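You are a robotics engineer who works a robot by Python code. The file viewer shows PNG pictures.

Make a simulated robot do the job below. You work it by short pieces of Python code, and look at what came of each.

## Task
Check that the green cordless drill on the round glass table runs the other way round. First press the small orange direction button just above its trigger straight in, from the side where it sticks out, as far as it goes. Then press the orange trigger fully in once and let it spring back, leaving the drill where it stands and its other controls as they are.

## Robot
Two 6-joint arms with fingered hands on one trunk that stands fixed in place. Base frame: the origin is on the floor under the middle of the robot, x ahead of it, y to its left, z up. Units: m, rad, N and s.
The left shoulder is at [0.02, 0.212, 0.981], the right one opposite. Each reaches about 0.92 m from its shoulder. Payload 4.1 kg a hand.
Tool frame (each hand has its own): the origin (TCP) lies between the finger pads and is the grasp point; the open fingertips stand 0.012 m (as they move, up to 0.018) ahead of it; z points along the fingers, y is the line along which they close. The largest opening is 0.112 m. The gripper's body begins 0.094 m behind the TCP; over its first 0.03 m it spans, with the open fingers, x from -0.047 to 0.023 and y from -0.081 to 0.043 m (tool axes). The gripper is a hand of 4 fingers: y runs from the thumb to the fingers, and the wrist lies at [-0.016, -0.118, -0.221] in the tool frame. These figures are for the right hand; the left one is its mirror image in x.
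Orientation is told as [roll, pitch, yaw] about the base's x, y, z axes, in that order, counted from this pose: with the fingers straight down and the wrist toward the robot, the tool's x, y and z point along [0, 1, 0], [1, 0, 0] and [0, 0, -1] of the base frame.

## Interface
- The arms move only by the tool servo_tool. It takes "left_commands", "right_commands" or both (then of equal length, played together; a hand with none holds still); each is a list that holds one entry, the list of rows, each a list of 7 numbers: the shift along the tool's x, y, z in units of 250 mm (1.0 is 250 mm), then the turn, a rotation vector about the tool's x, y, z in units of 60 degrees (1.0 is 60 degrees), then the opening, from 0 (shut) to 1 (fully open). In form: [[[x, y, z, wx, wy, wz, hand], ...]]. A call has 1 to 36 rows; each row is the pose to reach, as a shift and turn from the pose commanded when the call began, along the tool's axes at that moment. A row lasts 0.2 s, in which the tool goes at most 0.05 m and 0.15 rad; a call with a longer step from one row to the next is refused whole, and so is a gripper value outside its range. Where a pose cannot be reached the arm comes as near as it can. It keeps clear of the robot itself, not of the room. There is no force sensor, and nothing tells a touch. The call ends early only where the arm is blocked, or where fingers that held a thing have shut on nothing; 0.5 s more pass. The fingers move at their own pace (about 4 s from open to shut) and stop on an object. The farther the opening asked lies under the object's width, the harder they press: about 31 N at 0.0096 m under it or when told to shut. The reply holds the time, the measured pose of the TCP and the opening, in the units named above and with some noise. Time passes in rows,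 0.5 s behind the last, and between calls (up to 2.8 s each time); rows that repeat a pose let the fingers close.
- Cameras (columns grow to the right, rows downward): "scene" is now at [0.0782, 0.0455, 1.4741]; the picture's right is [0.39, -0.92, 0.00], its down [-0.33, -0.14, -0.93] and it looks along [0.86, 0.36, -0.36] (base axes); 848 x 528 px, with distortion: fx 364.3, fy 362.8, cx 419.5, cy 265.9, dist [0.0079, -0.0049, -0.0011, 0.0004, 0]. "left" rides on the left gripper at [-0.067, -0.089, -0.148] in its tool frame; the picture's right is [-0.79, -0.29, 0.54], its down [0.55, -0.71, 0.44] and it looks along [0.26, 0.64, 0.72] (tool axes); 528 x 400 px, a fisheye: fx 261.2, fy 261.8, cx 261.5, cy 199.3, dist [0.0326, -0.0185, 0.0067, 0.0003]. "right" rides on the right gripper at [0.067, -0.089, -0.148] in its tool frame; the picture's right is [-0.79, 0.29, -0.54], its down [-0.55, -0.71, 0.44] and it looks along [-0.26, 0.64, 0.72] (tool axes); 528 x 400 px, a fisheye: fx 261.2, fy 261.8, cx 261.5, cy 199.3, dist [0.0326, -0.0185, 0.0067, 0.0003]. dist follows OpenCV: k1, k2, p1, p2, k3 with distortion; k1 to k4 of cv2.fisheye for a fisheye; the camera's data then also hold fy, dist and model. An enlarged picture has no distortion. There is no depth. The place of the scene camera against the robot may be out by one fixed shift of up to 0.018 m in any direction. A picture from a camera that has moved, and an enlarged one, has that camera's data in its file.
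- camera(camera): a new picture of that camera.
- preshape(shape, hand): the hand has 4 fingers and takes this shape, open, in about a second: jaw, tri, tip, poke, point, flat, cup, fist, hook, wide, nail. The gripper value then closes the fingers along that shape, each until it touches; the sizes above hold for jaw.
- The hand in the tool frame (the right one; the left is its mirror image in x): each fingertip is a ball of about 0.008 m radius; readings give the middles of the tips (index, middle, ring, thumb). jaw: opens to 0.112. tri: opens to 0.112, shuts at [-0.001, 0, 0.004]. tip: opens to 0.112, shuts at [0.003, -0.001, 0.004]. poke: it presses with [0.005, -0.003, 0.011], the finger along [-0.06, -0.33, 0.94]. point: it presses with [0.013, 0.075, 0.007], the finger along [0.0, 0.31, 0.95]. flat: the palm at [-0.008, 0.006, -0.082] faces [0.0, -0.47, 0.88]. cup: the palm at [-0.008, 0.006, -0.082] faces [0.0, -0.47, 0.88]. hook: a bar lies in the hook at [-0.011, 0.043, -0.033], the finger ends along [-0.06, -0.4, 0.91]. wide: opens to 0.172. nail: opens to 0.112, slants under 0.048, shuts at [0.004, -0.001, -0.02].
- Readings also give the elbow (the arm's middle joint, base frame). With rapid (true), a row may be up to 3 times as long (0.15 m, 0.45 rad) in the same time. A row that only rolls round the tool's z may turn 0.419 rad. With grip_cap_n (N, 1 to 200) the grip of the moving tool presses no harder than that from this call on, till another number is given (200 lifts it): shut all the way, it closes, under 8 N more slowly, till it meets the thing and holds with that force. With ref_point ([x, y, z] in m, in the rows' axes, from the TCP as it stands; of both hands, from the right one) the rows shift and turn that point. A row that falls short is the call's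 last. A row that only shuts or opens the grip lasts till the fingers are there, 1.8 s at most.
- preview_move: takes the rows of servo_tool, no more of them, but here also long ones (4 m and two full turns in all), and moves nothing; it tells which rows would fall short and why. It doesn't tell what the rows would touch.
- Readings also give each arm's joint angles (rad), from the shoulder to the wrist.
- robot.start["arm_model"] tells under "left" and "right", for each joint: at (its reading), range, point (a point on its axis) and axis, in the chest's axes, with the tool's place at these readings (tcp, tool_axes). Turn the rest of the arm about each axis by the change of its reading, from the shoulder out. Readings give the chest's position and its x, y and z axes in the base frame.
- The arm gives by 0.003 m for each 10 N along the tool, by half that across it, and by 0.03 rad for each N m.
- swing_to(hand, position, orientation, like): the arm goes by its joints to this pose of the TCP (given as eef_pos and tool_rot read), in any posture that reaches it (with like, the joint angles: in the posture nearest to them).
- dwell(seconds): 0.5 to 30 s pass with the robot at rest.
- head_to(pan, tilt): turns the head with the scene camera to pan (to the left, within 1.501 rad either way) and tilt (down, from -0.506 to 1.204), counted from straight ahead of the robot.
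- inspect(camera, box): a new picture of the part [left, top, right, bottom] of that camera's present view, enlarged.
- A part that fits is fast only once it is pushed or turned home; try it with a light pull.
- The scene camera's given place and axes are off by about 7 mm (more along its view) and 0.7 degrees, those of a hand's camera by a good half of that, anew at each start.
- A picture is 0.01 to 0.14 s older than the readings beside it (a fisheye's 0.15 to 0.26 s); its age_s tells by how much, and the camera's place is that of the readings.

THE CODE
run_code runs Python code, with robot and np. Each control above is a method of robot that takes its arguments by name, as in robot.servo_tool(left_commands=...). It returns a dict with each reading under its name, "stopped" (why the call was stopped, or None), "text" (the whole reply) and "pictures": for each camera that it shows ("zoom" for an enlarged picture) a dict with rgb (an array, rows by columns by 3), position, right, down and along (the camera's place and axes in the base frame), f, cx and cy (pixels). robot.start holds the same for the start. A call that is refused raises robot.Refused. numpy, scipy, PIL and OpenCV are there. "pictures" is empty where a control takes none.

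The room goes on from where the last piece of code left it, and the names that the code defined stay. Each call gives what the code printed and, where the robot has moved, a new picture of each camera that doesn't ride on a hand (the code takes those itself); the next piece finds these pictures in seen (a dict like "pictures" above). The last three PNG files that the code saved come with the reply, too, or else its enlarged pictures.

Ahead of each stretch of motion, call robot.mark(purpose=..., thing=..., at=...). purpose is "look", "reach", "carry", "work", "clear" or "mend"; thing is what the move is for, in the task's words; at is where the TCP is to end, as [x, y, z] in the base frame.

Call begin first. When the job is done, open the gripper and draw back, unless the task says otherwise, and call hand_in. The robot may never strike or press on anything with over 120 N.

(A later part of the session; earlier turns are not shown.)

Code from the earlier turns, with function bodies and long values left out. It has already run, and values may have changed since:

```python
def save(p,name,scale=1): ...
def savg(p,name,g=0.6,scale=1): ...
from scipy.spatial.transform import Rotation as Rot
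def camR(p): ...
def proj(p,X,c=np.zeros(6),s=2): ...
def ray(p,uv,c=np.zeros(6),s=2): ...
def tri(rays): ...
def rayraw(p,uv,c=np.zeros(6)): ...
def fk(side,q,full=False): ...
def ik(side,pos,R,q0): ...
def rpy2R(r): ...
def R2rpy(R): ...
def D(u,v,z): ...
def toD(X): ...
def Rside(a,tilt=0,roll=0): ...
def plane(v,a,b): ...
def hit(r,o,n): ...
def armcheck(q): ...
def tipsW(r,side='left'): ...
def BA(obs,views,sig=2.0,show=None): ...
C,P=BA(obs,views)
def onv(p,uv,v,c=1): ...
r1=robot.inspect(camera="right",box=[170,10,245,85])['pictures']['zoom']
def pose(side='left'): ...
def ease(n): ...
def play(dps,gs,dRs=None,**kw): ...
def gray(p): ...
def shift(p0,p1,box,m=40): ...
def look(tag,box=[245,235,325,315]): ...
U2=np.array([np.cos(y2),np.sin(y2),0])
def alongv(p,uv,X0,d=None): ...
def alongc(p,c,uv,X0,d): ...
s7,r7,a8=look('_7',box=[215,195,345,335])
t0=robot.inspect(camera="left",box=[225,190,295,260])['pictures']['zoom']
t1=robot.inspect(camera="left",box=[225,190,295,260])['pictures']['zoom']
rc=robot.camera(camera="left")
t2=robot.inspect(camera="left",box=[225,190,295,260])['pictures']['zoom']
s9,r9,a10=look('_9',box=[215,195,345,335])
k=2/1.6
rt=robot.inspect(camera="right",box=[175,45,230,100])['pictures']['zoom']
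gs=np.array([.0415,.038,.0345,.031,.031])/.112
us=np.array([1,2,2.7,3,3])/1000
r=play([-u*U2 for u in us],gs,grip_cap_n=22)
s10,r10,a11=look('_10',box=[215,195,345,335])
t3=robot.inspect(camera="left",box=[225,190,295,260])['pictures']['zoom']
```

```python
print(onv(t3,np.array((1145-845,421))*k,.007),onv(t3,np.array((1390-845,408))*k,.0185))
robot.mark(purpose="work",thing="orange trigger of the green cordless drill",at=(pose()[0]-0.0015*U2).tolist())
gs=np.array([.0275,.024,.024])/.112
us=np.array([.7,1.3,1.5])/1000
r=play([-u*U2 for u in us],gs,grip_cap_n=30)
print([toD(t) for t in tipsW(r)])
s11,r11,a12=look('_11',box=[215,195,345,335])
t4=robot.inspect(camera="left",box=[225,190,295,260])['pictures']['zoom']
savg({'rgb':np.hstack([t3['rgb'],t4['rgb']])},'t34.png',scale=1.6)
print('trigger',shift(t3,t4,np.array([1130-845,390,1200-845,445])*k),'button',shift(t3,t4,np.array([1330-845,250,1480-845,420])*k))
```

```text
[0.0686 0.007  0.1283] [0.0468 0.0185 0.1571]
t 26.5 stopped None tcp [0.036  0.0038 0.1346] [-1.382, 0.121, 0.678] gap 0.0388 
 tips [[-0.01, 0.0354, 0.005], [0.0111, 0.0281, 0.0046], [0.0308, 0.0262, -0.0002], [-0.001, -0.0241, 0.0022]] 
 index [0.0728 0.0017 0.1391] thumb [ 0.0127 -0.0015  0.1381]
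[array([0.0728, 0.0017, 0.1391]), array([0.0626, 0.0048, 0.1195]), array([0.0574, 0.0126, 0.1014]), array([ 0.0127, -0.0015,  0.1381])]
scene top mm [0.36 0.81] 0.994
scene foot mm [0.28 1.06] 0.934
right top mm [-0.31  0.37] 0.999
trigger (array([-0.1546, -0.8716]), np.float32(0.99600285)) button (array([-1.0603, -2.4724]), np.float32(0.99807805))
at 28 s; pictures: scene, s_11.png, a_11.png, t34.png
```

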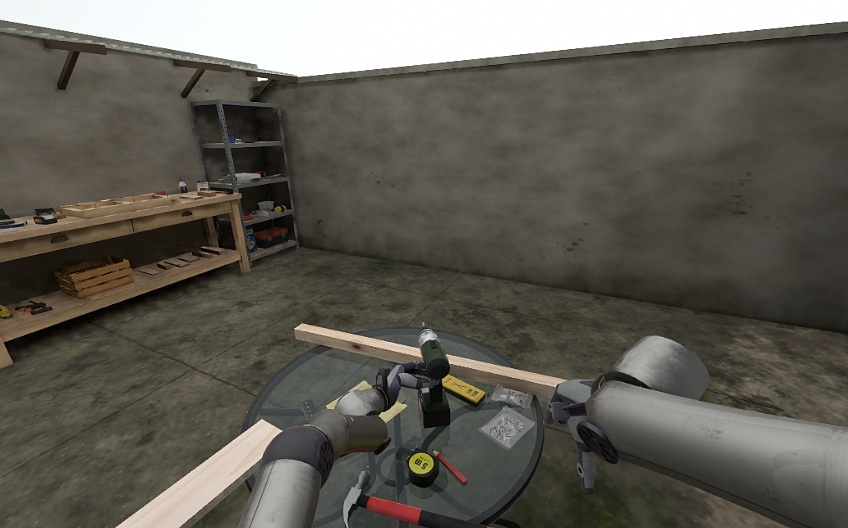

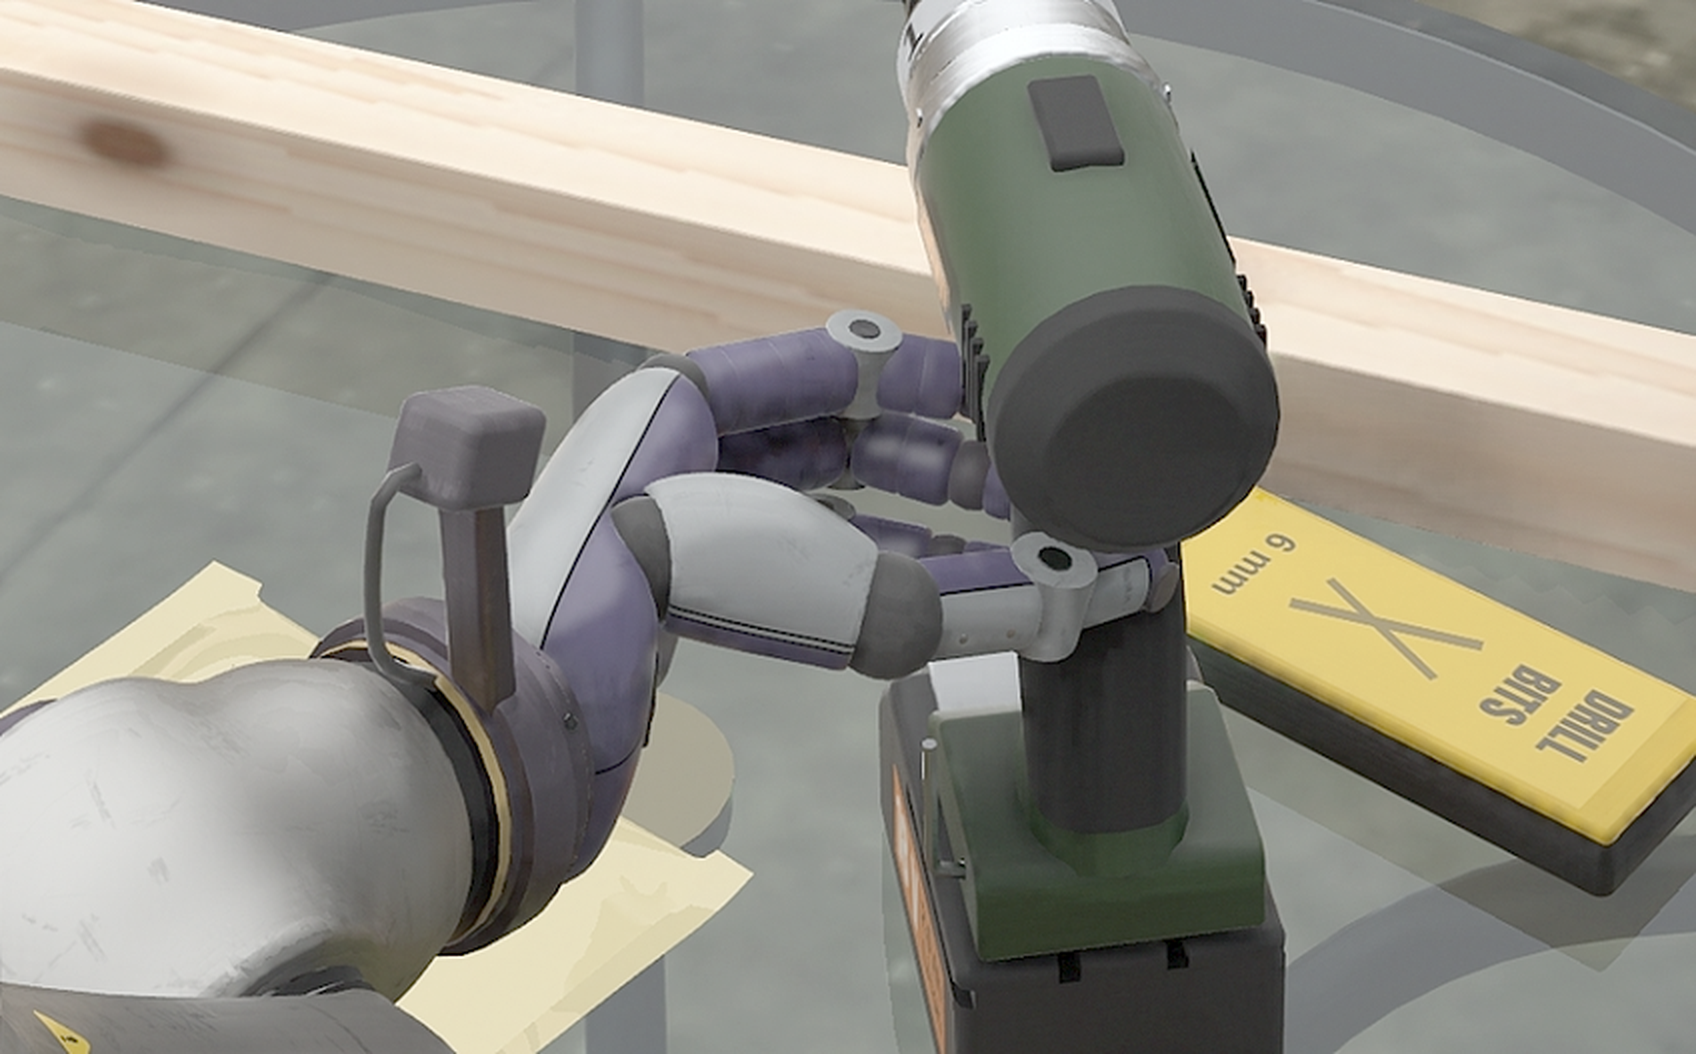

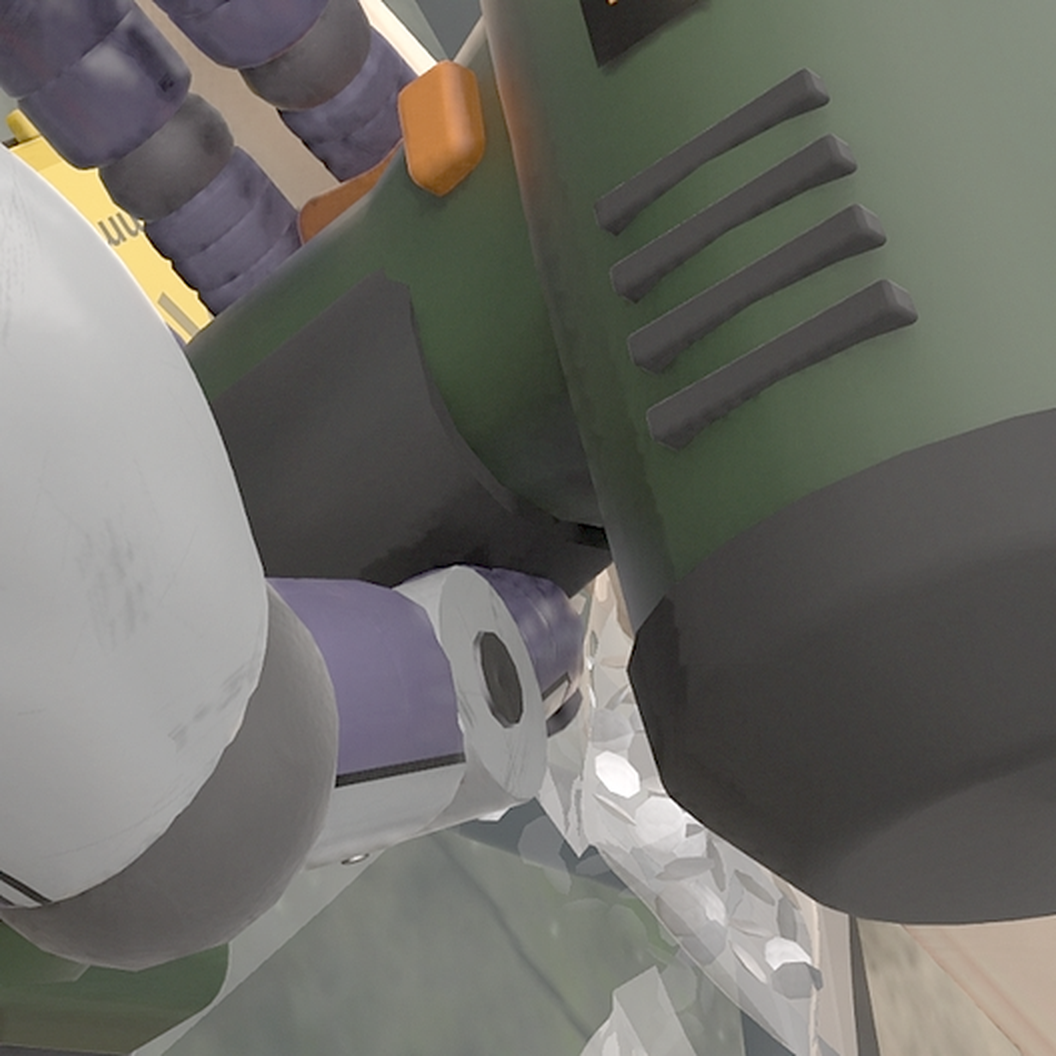

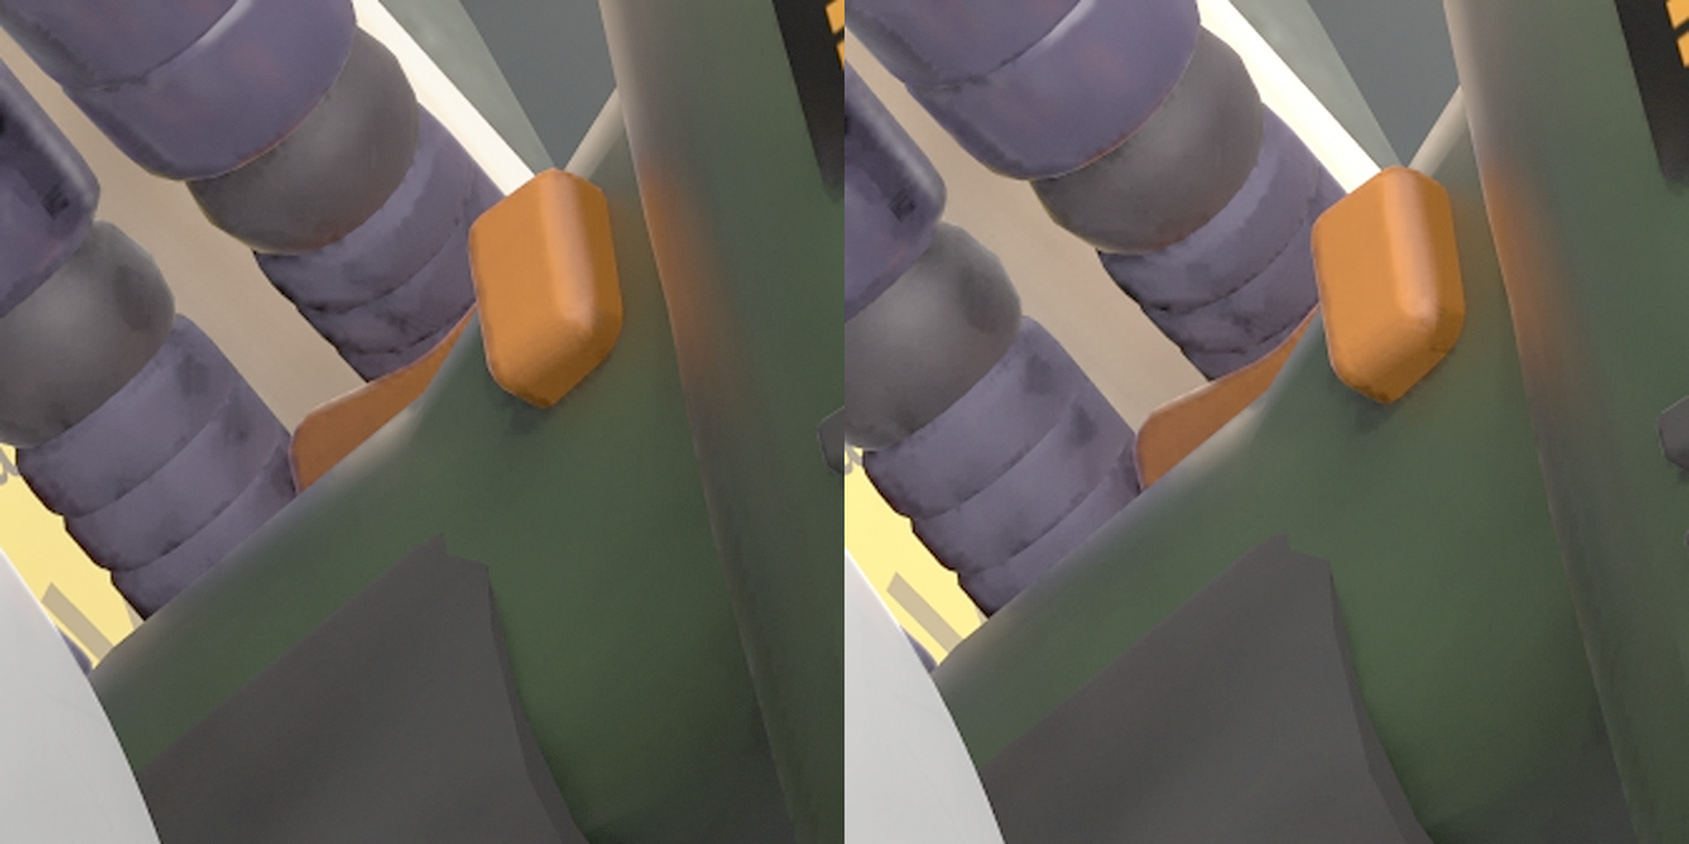

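```python
t5=robot.inspect(camera="left",box=[225,190,295,260])['pictures']['zoom']
for n,b in (('trigger',[285,390,355,445]),('trigger/handle',[280,440,340,510]),('rubber corner',[400,510,520,600]),('button',[485,250,635,420]),('index dip',[170,150,300,280]),('index dip top',[350,20,450,140]),('middle',[80,200,230,350])):
    print(n,shift(t3,t4,np.array(b)*k),shift(t3,t5,np.array(b)*k))
print('px/mm',np.linalg.norm(proj(t4,D(.068,.007,.128),C[1])-proj(t4,D(.069,.007,.128),C[1]))/2)
for p_ in (t1,t3,t4):
    d,c=shift(t0,p_,np.array([270,350,370,430])*k,m=80);e,c2=shift(t0,p_,np.array([485,340,640,515])*k,m=80)
    A=onv(p_,np.array((286,385))*k+2*d,.007);B=onv(p_,np.array((560,430))*k+2*e,.022)
    print((A-B)-(onv(t0,np.array((286,385))*k,.007)-onv(t0,np.array((560,430))*k,.022)),c,c2)
savg({'rgb':np.hstack([x['rgb'][60:200,310:460] for x in (r1,r9,r10,r11)])},'chuck.png',scale=3)
```

```text
trigger (array([-0.1546, -0.8716]), np.float32(0.99600285)) (array([-0.0158, -0.6201]), np.float32(0.99456376))
trigger/handle (array([-0.1096, -1.749 ]), np.float32(0.9724054)) (array([-0.256 , -1.4702]), np.float32(0.97650254))
rubber corner (array([-1.2165, -2.0732]), np.float32(0.97422636)) (array([-1.7132, -1.8356]), np.float32(0.9748972))
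button (array([-1.0603, -2.4724]), np.float32(0.99807805)) (array([-1.2173, -1.6652]), np.float32(0.9982139))
index dip (array([-0.1122, -0.0527]), np.float32(0.9990822)) (array([-0.2107,  0.0829]), np.float32(0.999129))
index dip top (array([ 0.1131, -1.1849]), np.float32(0.97903365)) (array([ 0.2794, -1.383 ]), np.float32(0.97136265))
middle (array([1.0573, 1.0768]), np.float32(0.9980402)) (array([0.9605, 1.1742]), np.float32(0.997923))
px/mm 7.708472498572255
[-0.0152 -0.      0.0005] 0.7678834 0.9913803
[-0.0155 -0.     -0.0011] 0.7726347 0.986271
[-0.0155 -0.     -0.0011] 0.78798103 0.9833416
at 30 s; pictures: chuck.png
```

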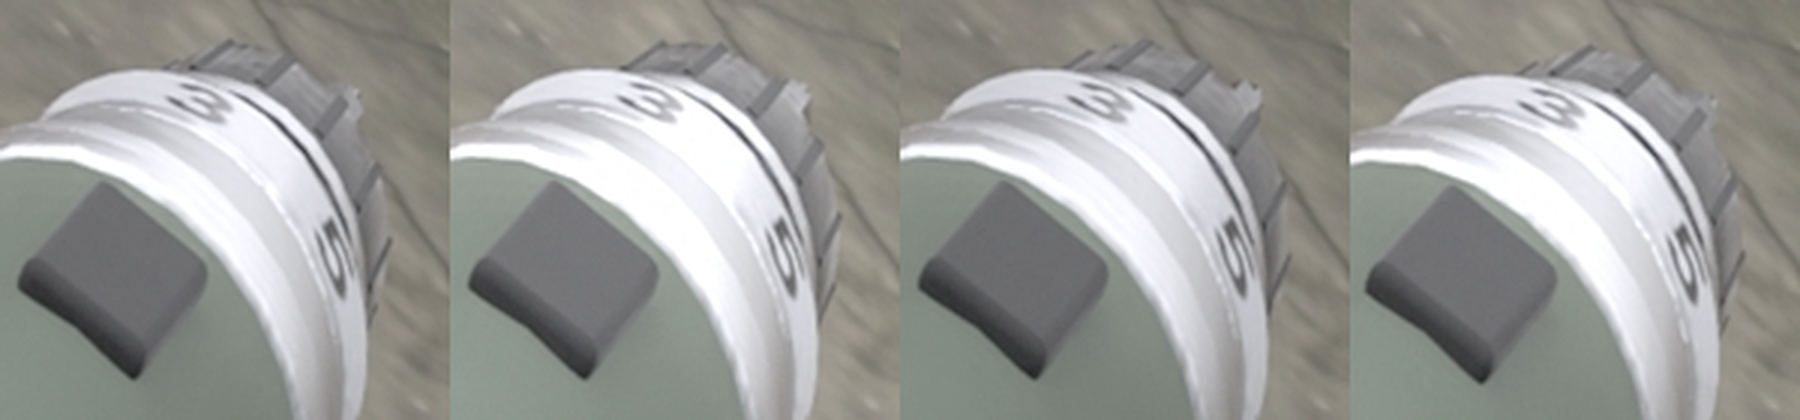

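```python
from scipy.interpolate import PchipInterpolator
robot.mark(purpose="clear",thing="orange trigger of the green cordless drill",at=pose()[0].tolist())
r=play([np.zeros(3)],[0.87])
print([toD(t) for t in tipsW(r)])
s12,r12,a13=look('_12',box=[205,175,345,355])
p,R=pose()
way=[(p,R),(D(.034,.05,.143),Rside(11,10,10)),(D(.015,.095,.175),Rside(18,10,16)),(D(-.09,.15,.28),Rside(25,12,25))]
ts=[0,.25,.5,1]
fp=PchipInterpolator(ts,[w[0]-p for w in way]);fr=PchipInterpolator(ts,[Rot.from_matrix(w[1]@R.T).as_rotvec() for w in way])
ss=ease(13);q=r['left_joint angles']
for s in ss:
    Rs=Rot.from_rotvec(fr(s)).as_matrix()@R;q,e=ik('left',p+fp(s),Rs,q);ac=armcheck(q)
    print(ac['tD'],'th',toD(p+fp(s)+Rs@[0,-.064,.002]),'idx',toD(p+fp(s)+Rs@[-.012,.063,.004]),ac['w'],ac['plank'],round(e,4),q[5].round(2))
```

```text
t 32.4 stopped None tcp [0.0354 0.0025 0.1349] [-1.379, 0.121, 0.674] gap 0.0983 
 tips [[-0.0109, 0.0561, 0.0048], [0.0111, 0.0568, 0.0045], [0.0325, 0.0562, 0.0005], [-0.0009, -0.0583, 0.002]] 
 index [0.0927 0.0028 0.1378] thumb [-0.0217 -0.0068  0.1424]
[array([0.0927, 0.0028, 0.1378]), array([0.0902, 0.007 , 0.1164]), array([0.0862, 0.0146, 0.0964]), array([-0.0217, -0.0068,  0.1424])]
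scene top mm [0.39 1.03] 0.986
scene foot mm [0.17 1.4 ] 0.96
right top mm [-0.55  0.31] 0.998
[0.0359 0.0058 0.135 ] th [-0.0269 -0.0044  0.1423] idx [0.1    0.0078 0.1383] [0.6073 0.4325 0.8921] 0.078 0.0 -0.58
[0.0367 0.0149 0.1356] th [-0.0259  0.0038  0.143 ] idx [0.1008 0.018  0.1389] [0.6018 0.4372 0.8932] 0.074 0.0 -0.58
[0.0367 0.0287 0.1377] th [-0.0255  0.0159  0.1453] idx [0.1007 0.0334 0.1407] [0.5923 0.4429 0.8965] 0.071 0.0 -0.58
[0.0348 0.0456 0.1418] th [-0.0268  0.0305  0.1498] idx [0.0987 0.0528 0.1443] [0.5791 0.4476 0.9029] 0.072 0.0 -0.58
[0.0308 0.0658 0.1499] th [-0.0298  0.0473  0.1592] idx [0.0941 0.0763 0.1511] [0.5621 0.4504 0.9161] 0.08 0.0 -0.57
[0.0226 0.0874 0.1659] th [-0.0362  0.0649  0.1776] idx [0.0851 0.1021 0.1645] [0.5421 0.4495 0.9417] 0.094 0.0 -0.52
[0.0056 0.1008 0.1843] th [-0.0516  0.0751  0.1976] idx [0.0673 0.1185 0.1809] [0.5208 0.4406 0.9694] 0.112 0.0 -0.48
[-0.0146  0.1128  0.2045] th [-0.0702  0.0846  0.2192] idx [0.0462 0.133  0.1996] [0.4984 0.4308 0.998 ] 0.129 0.0 -0.44
[-0.0356  0.1245  0.2258] th [-0.0898  0.0943  0.2415] idx [0.0243 0.1468 0.2195] [0.476  0.4221 1.0269] 0.152 0.0 -0.39
[-0.0559  0.1348  0.2462] th [-0.109   0.1031  0.2628] idx [0.0033 0.1586 0.2388] [0.4552 0.4149 1.0537] 0.175 0.0 -0.34
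[-0.0733  0.1429  0.2636] th [-0.1257  0.1103  0.2807] idx [-0.0146  0.1677  0.2554] [0.4377 0.4093 1.0759] 0.196 0.0 -0.28
[-0.0855  0.1481  0.2756] th [-0.1374  0.115   0.2931] idx [-0.027   0.1734  0.2669] [0.4258 0.4058 1.0911] 0.211 0.0 -0.24
[-0.09  0.15  0.28] th [-0.1418  0.1167  0.2976] idx [-0.0316  0.1754  0.2711] [0.4214 0.4045 1.0966] 0.216 0.0 -0.22
at 32 s; pictures: scene, r_12.png, s_12.png, a_12.png
```

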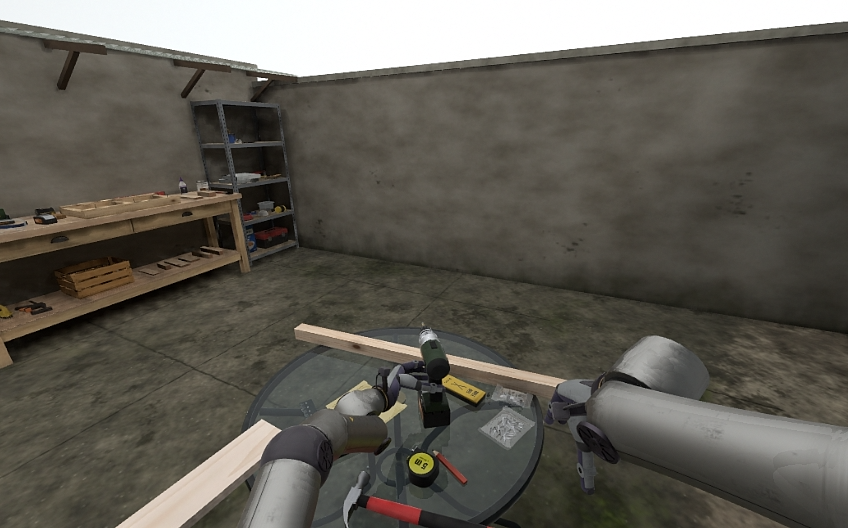

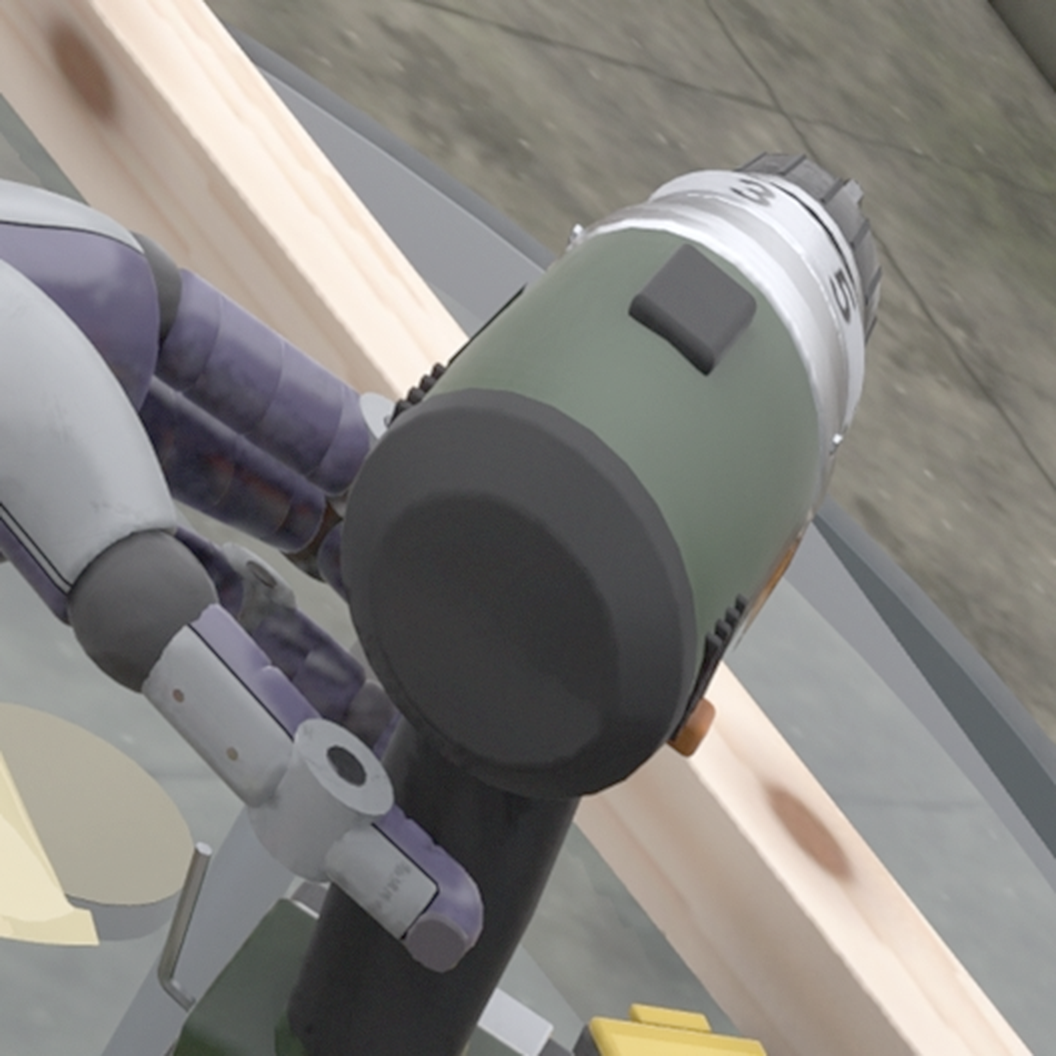

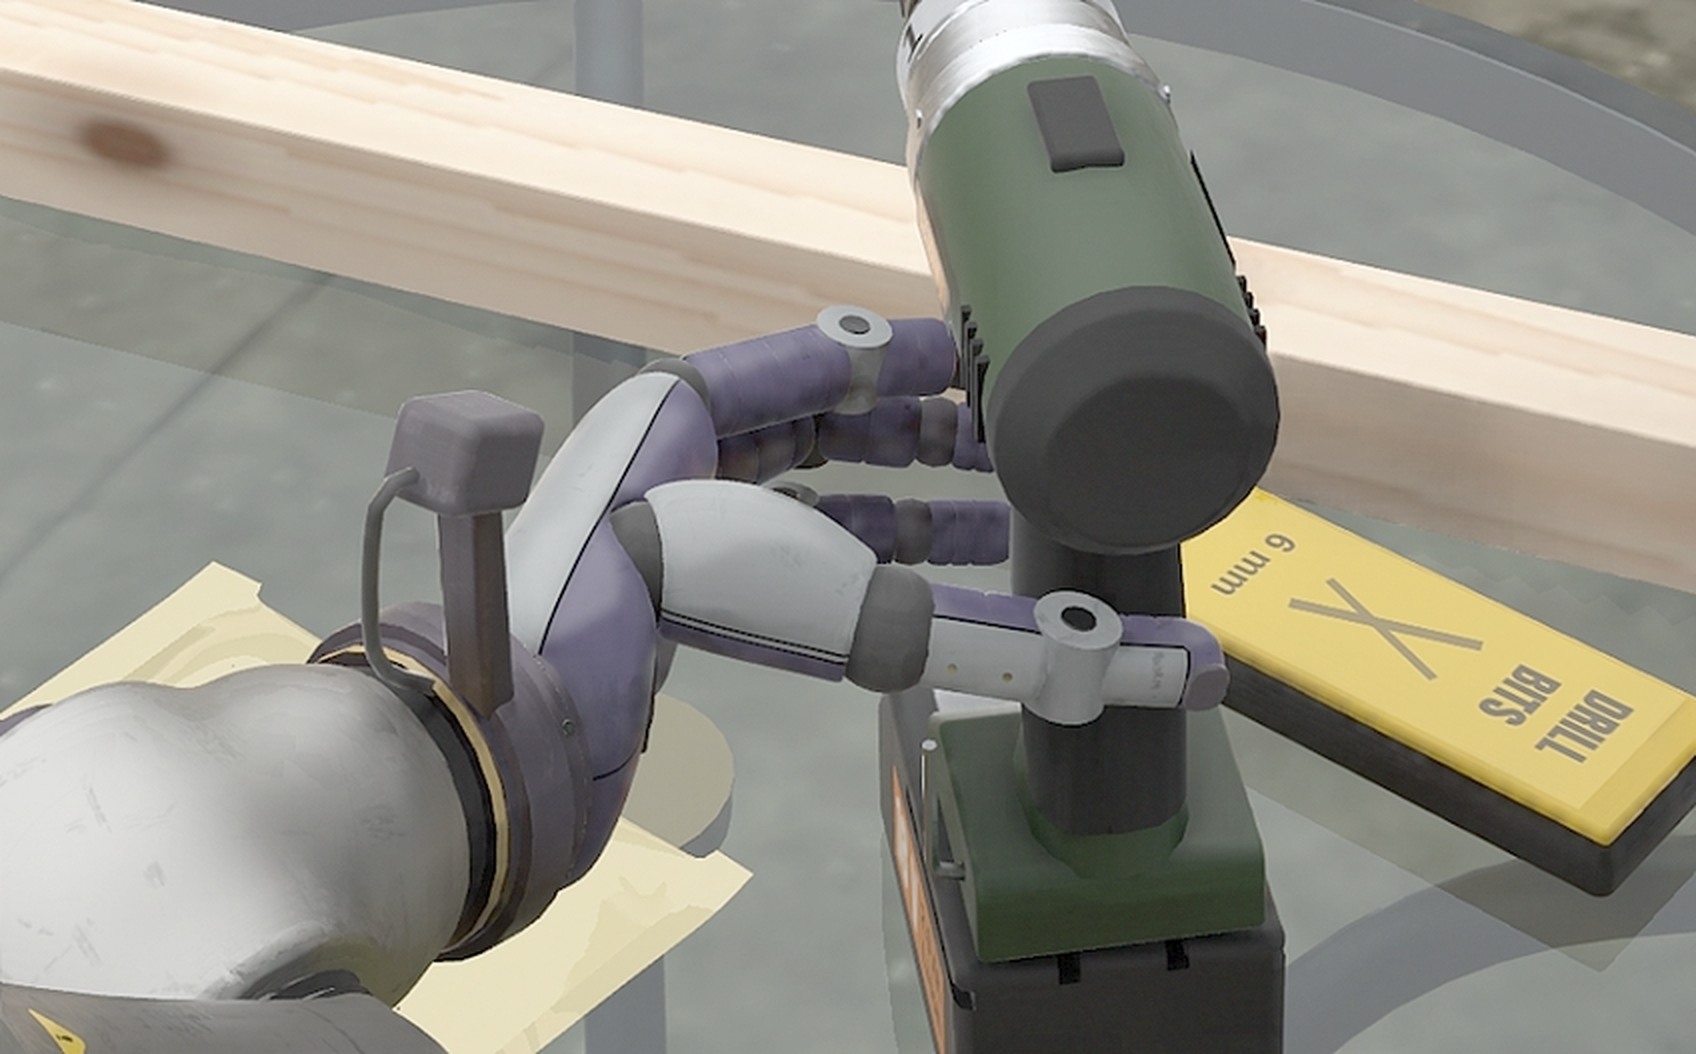

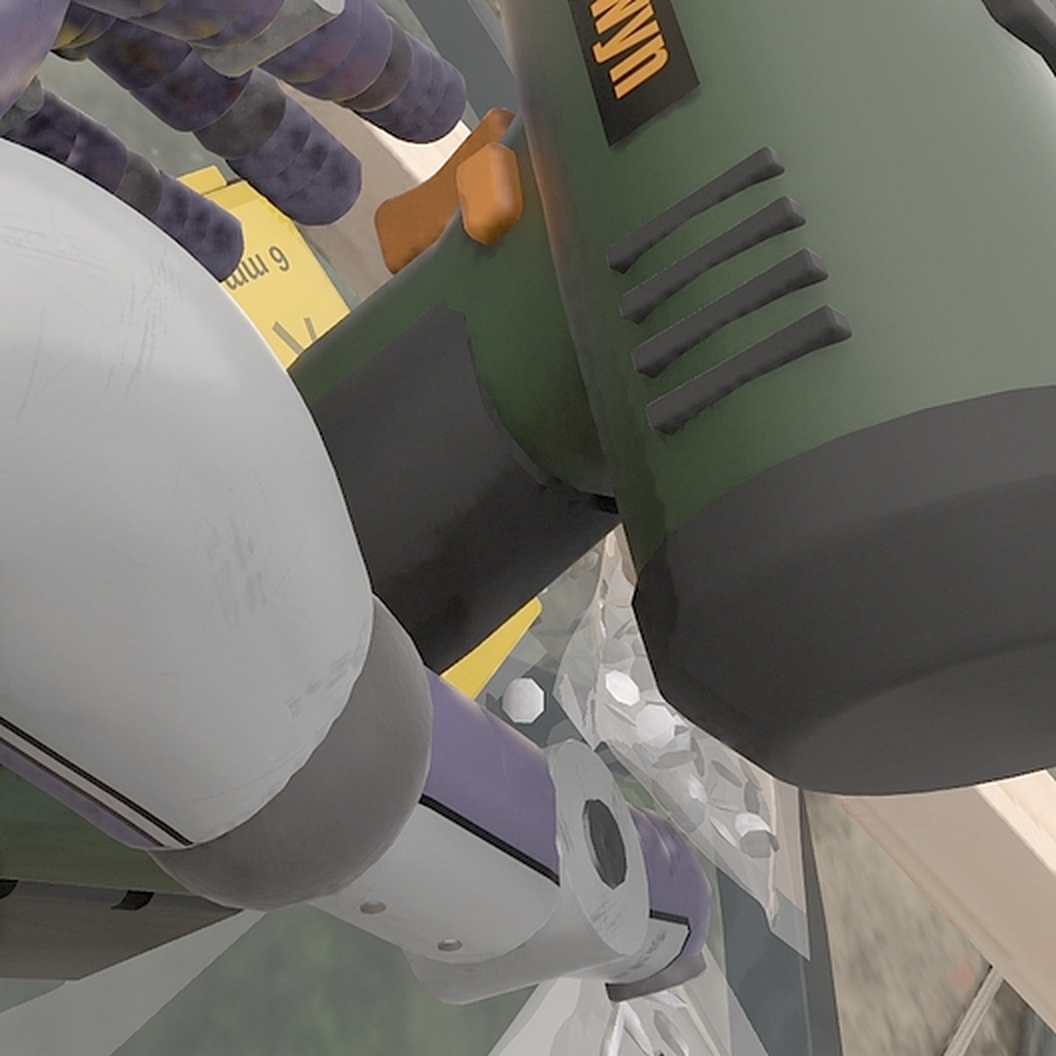

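```python
robot.mark(purpose="clear",thing="green cordless drill",at=way[-1][0].tolist())
r=play([fp(s) for s in ss],[min(1,.87+.045*(i+1)) for i in range(len(ss))],[fr(s) for s in ss])
s13,r13,a14=look('_13',box=[180,200,360,380])
zw2=robot.inspect(camera="scene",box=[100,300,580,528])['pictures']['zoom']
savg(r13,'f_r.png',scale=1.5);savg(a14,'f_l.png',scale=2);savg(zw2,'f_w.png',g=.8,scale=2)
```

```text
t 35.5 stopped None tcp [-0.0923  0.1501  0.2796] [-1.186, 0.286, 1.089] gap 0.1066 
 tips [[-0.0116, 0.0623, 0.0043], [0.0104, 0.0628, 0.0053], [0.0344, 0.0645, -0.0004], [0.0004, -0.064, 0.0022]] 
 index [-0.0345  0.175   0.2708] thumb [-0.1443  0.1168  0.2965]
scene top mm [0.34 1.01] 0.988
scene foot mm [0.13 1.34] 0.962
right top mm [-0.51  0.5 ] 0.998
at 35 s; pictures: scene, f_r.png, f_l.png, f_w.png
```

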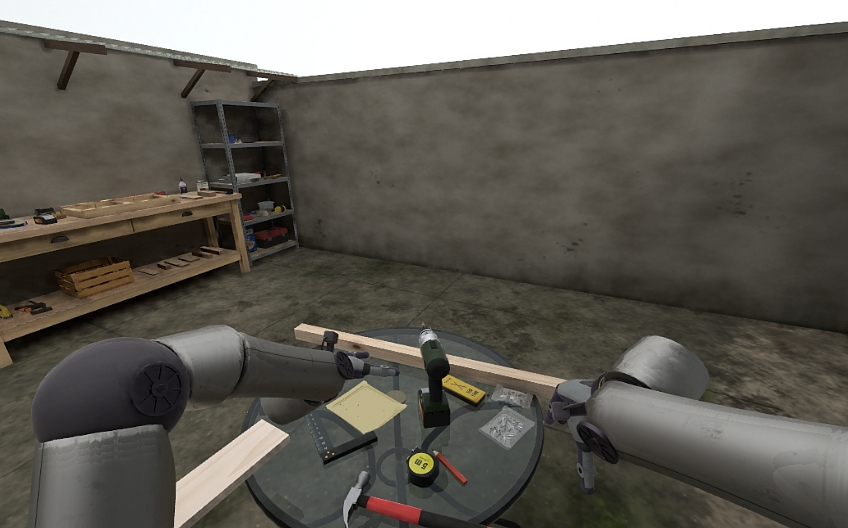

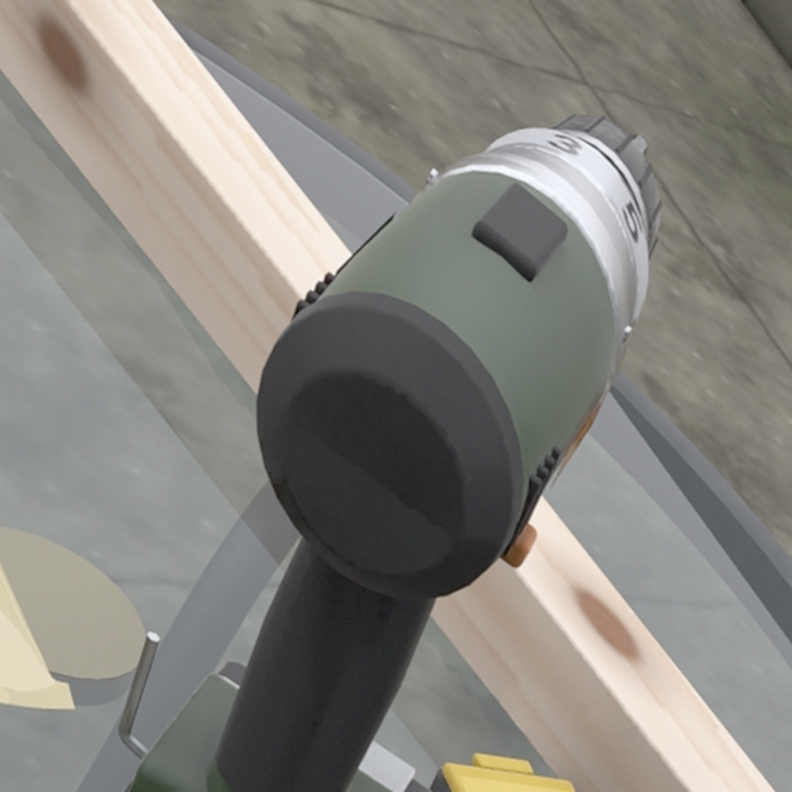

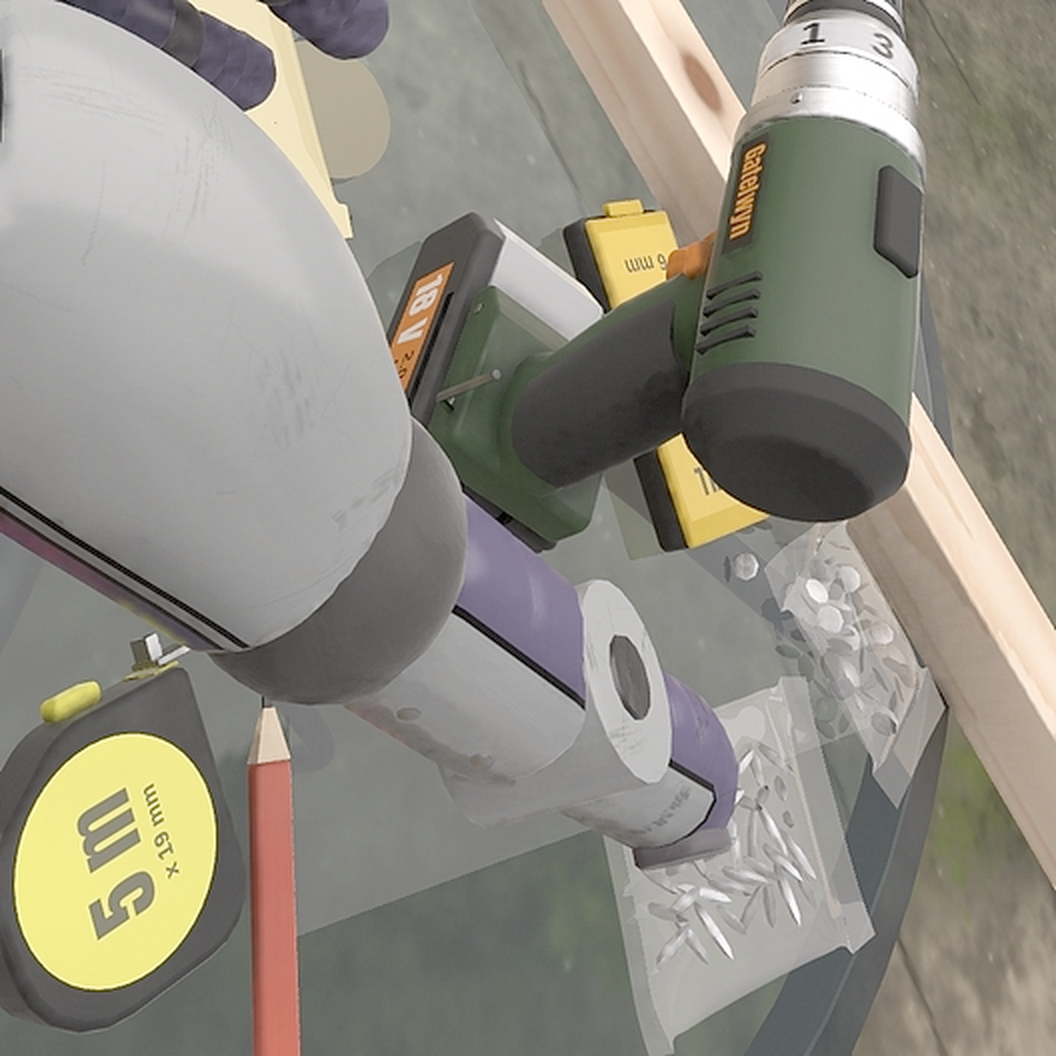

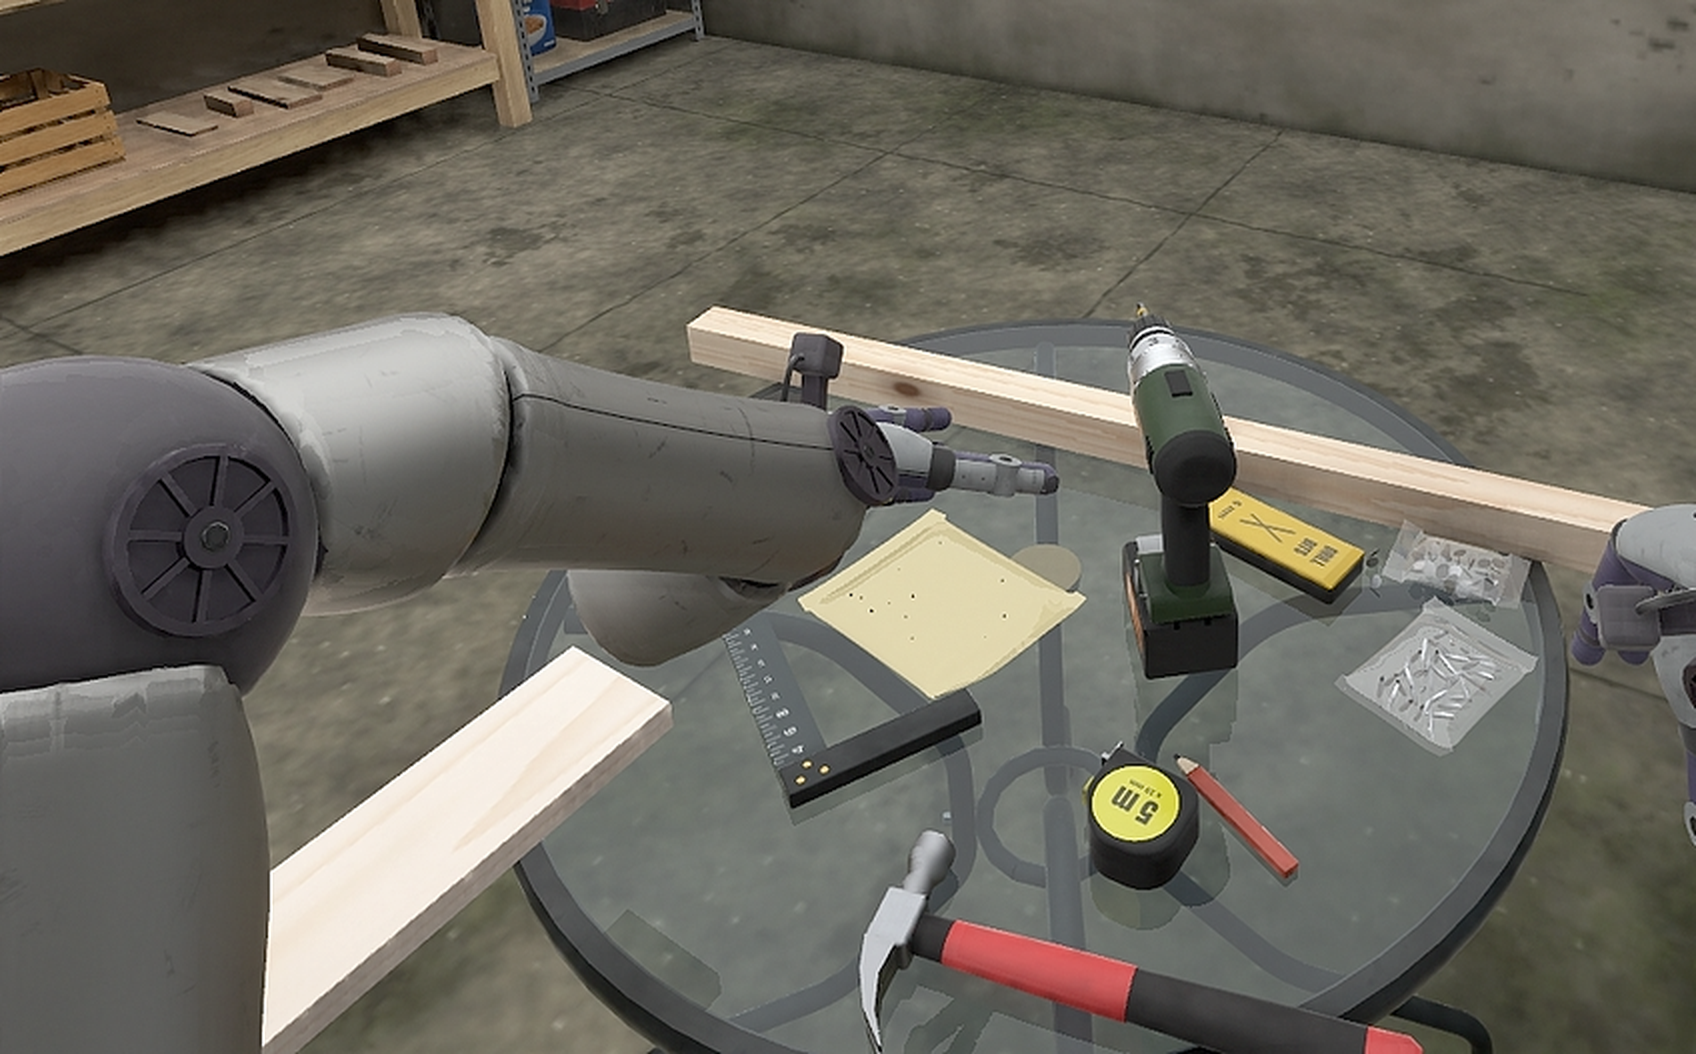

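Request:
hand_in()

```text
Handed in.
```

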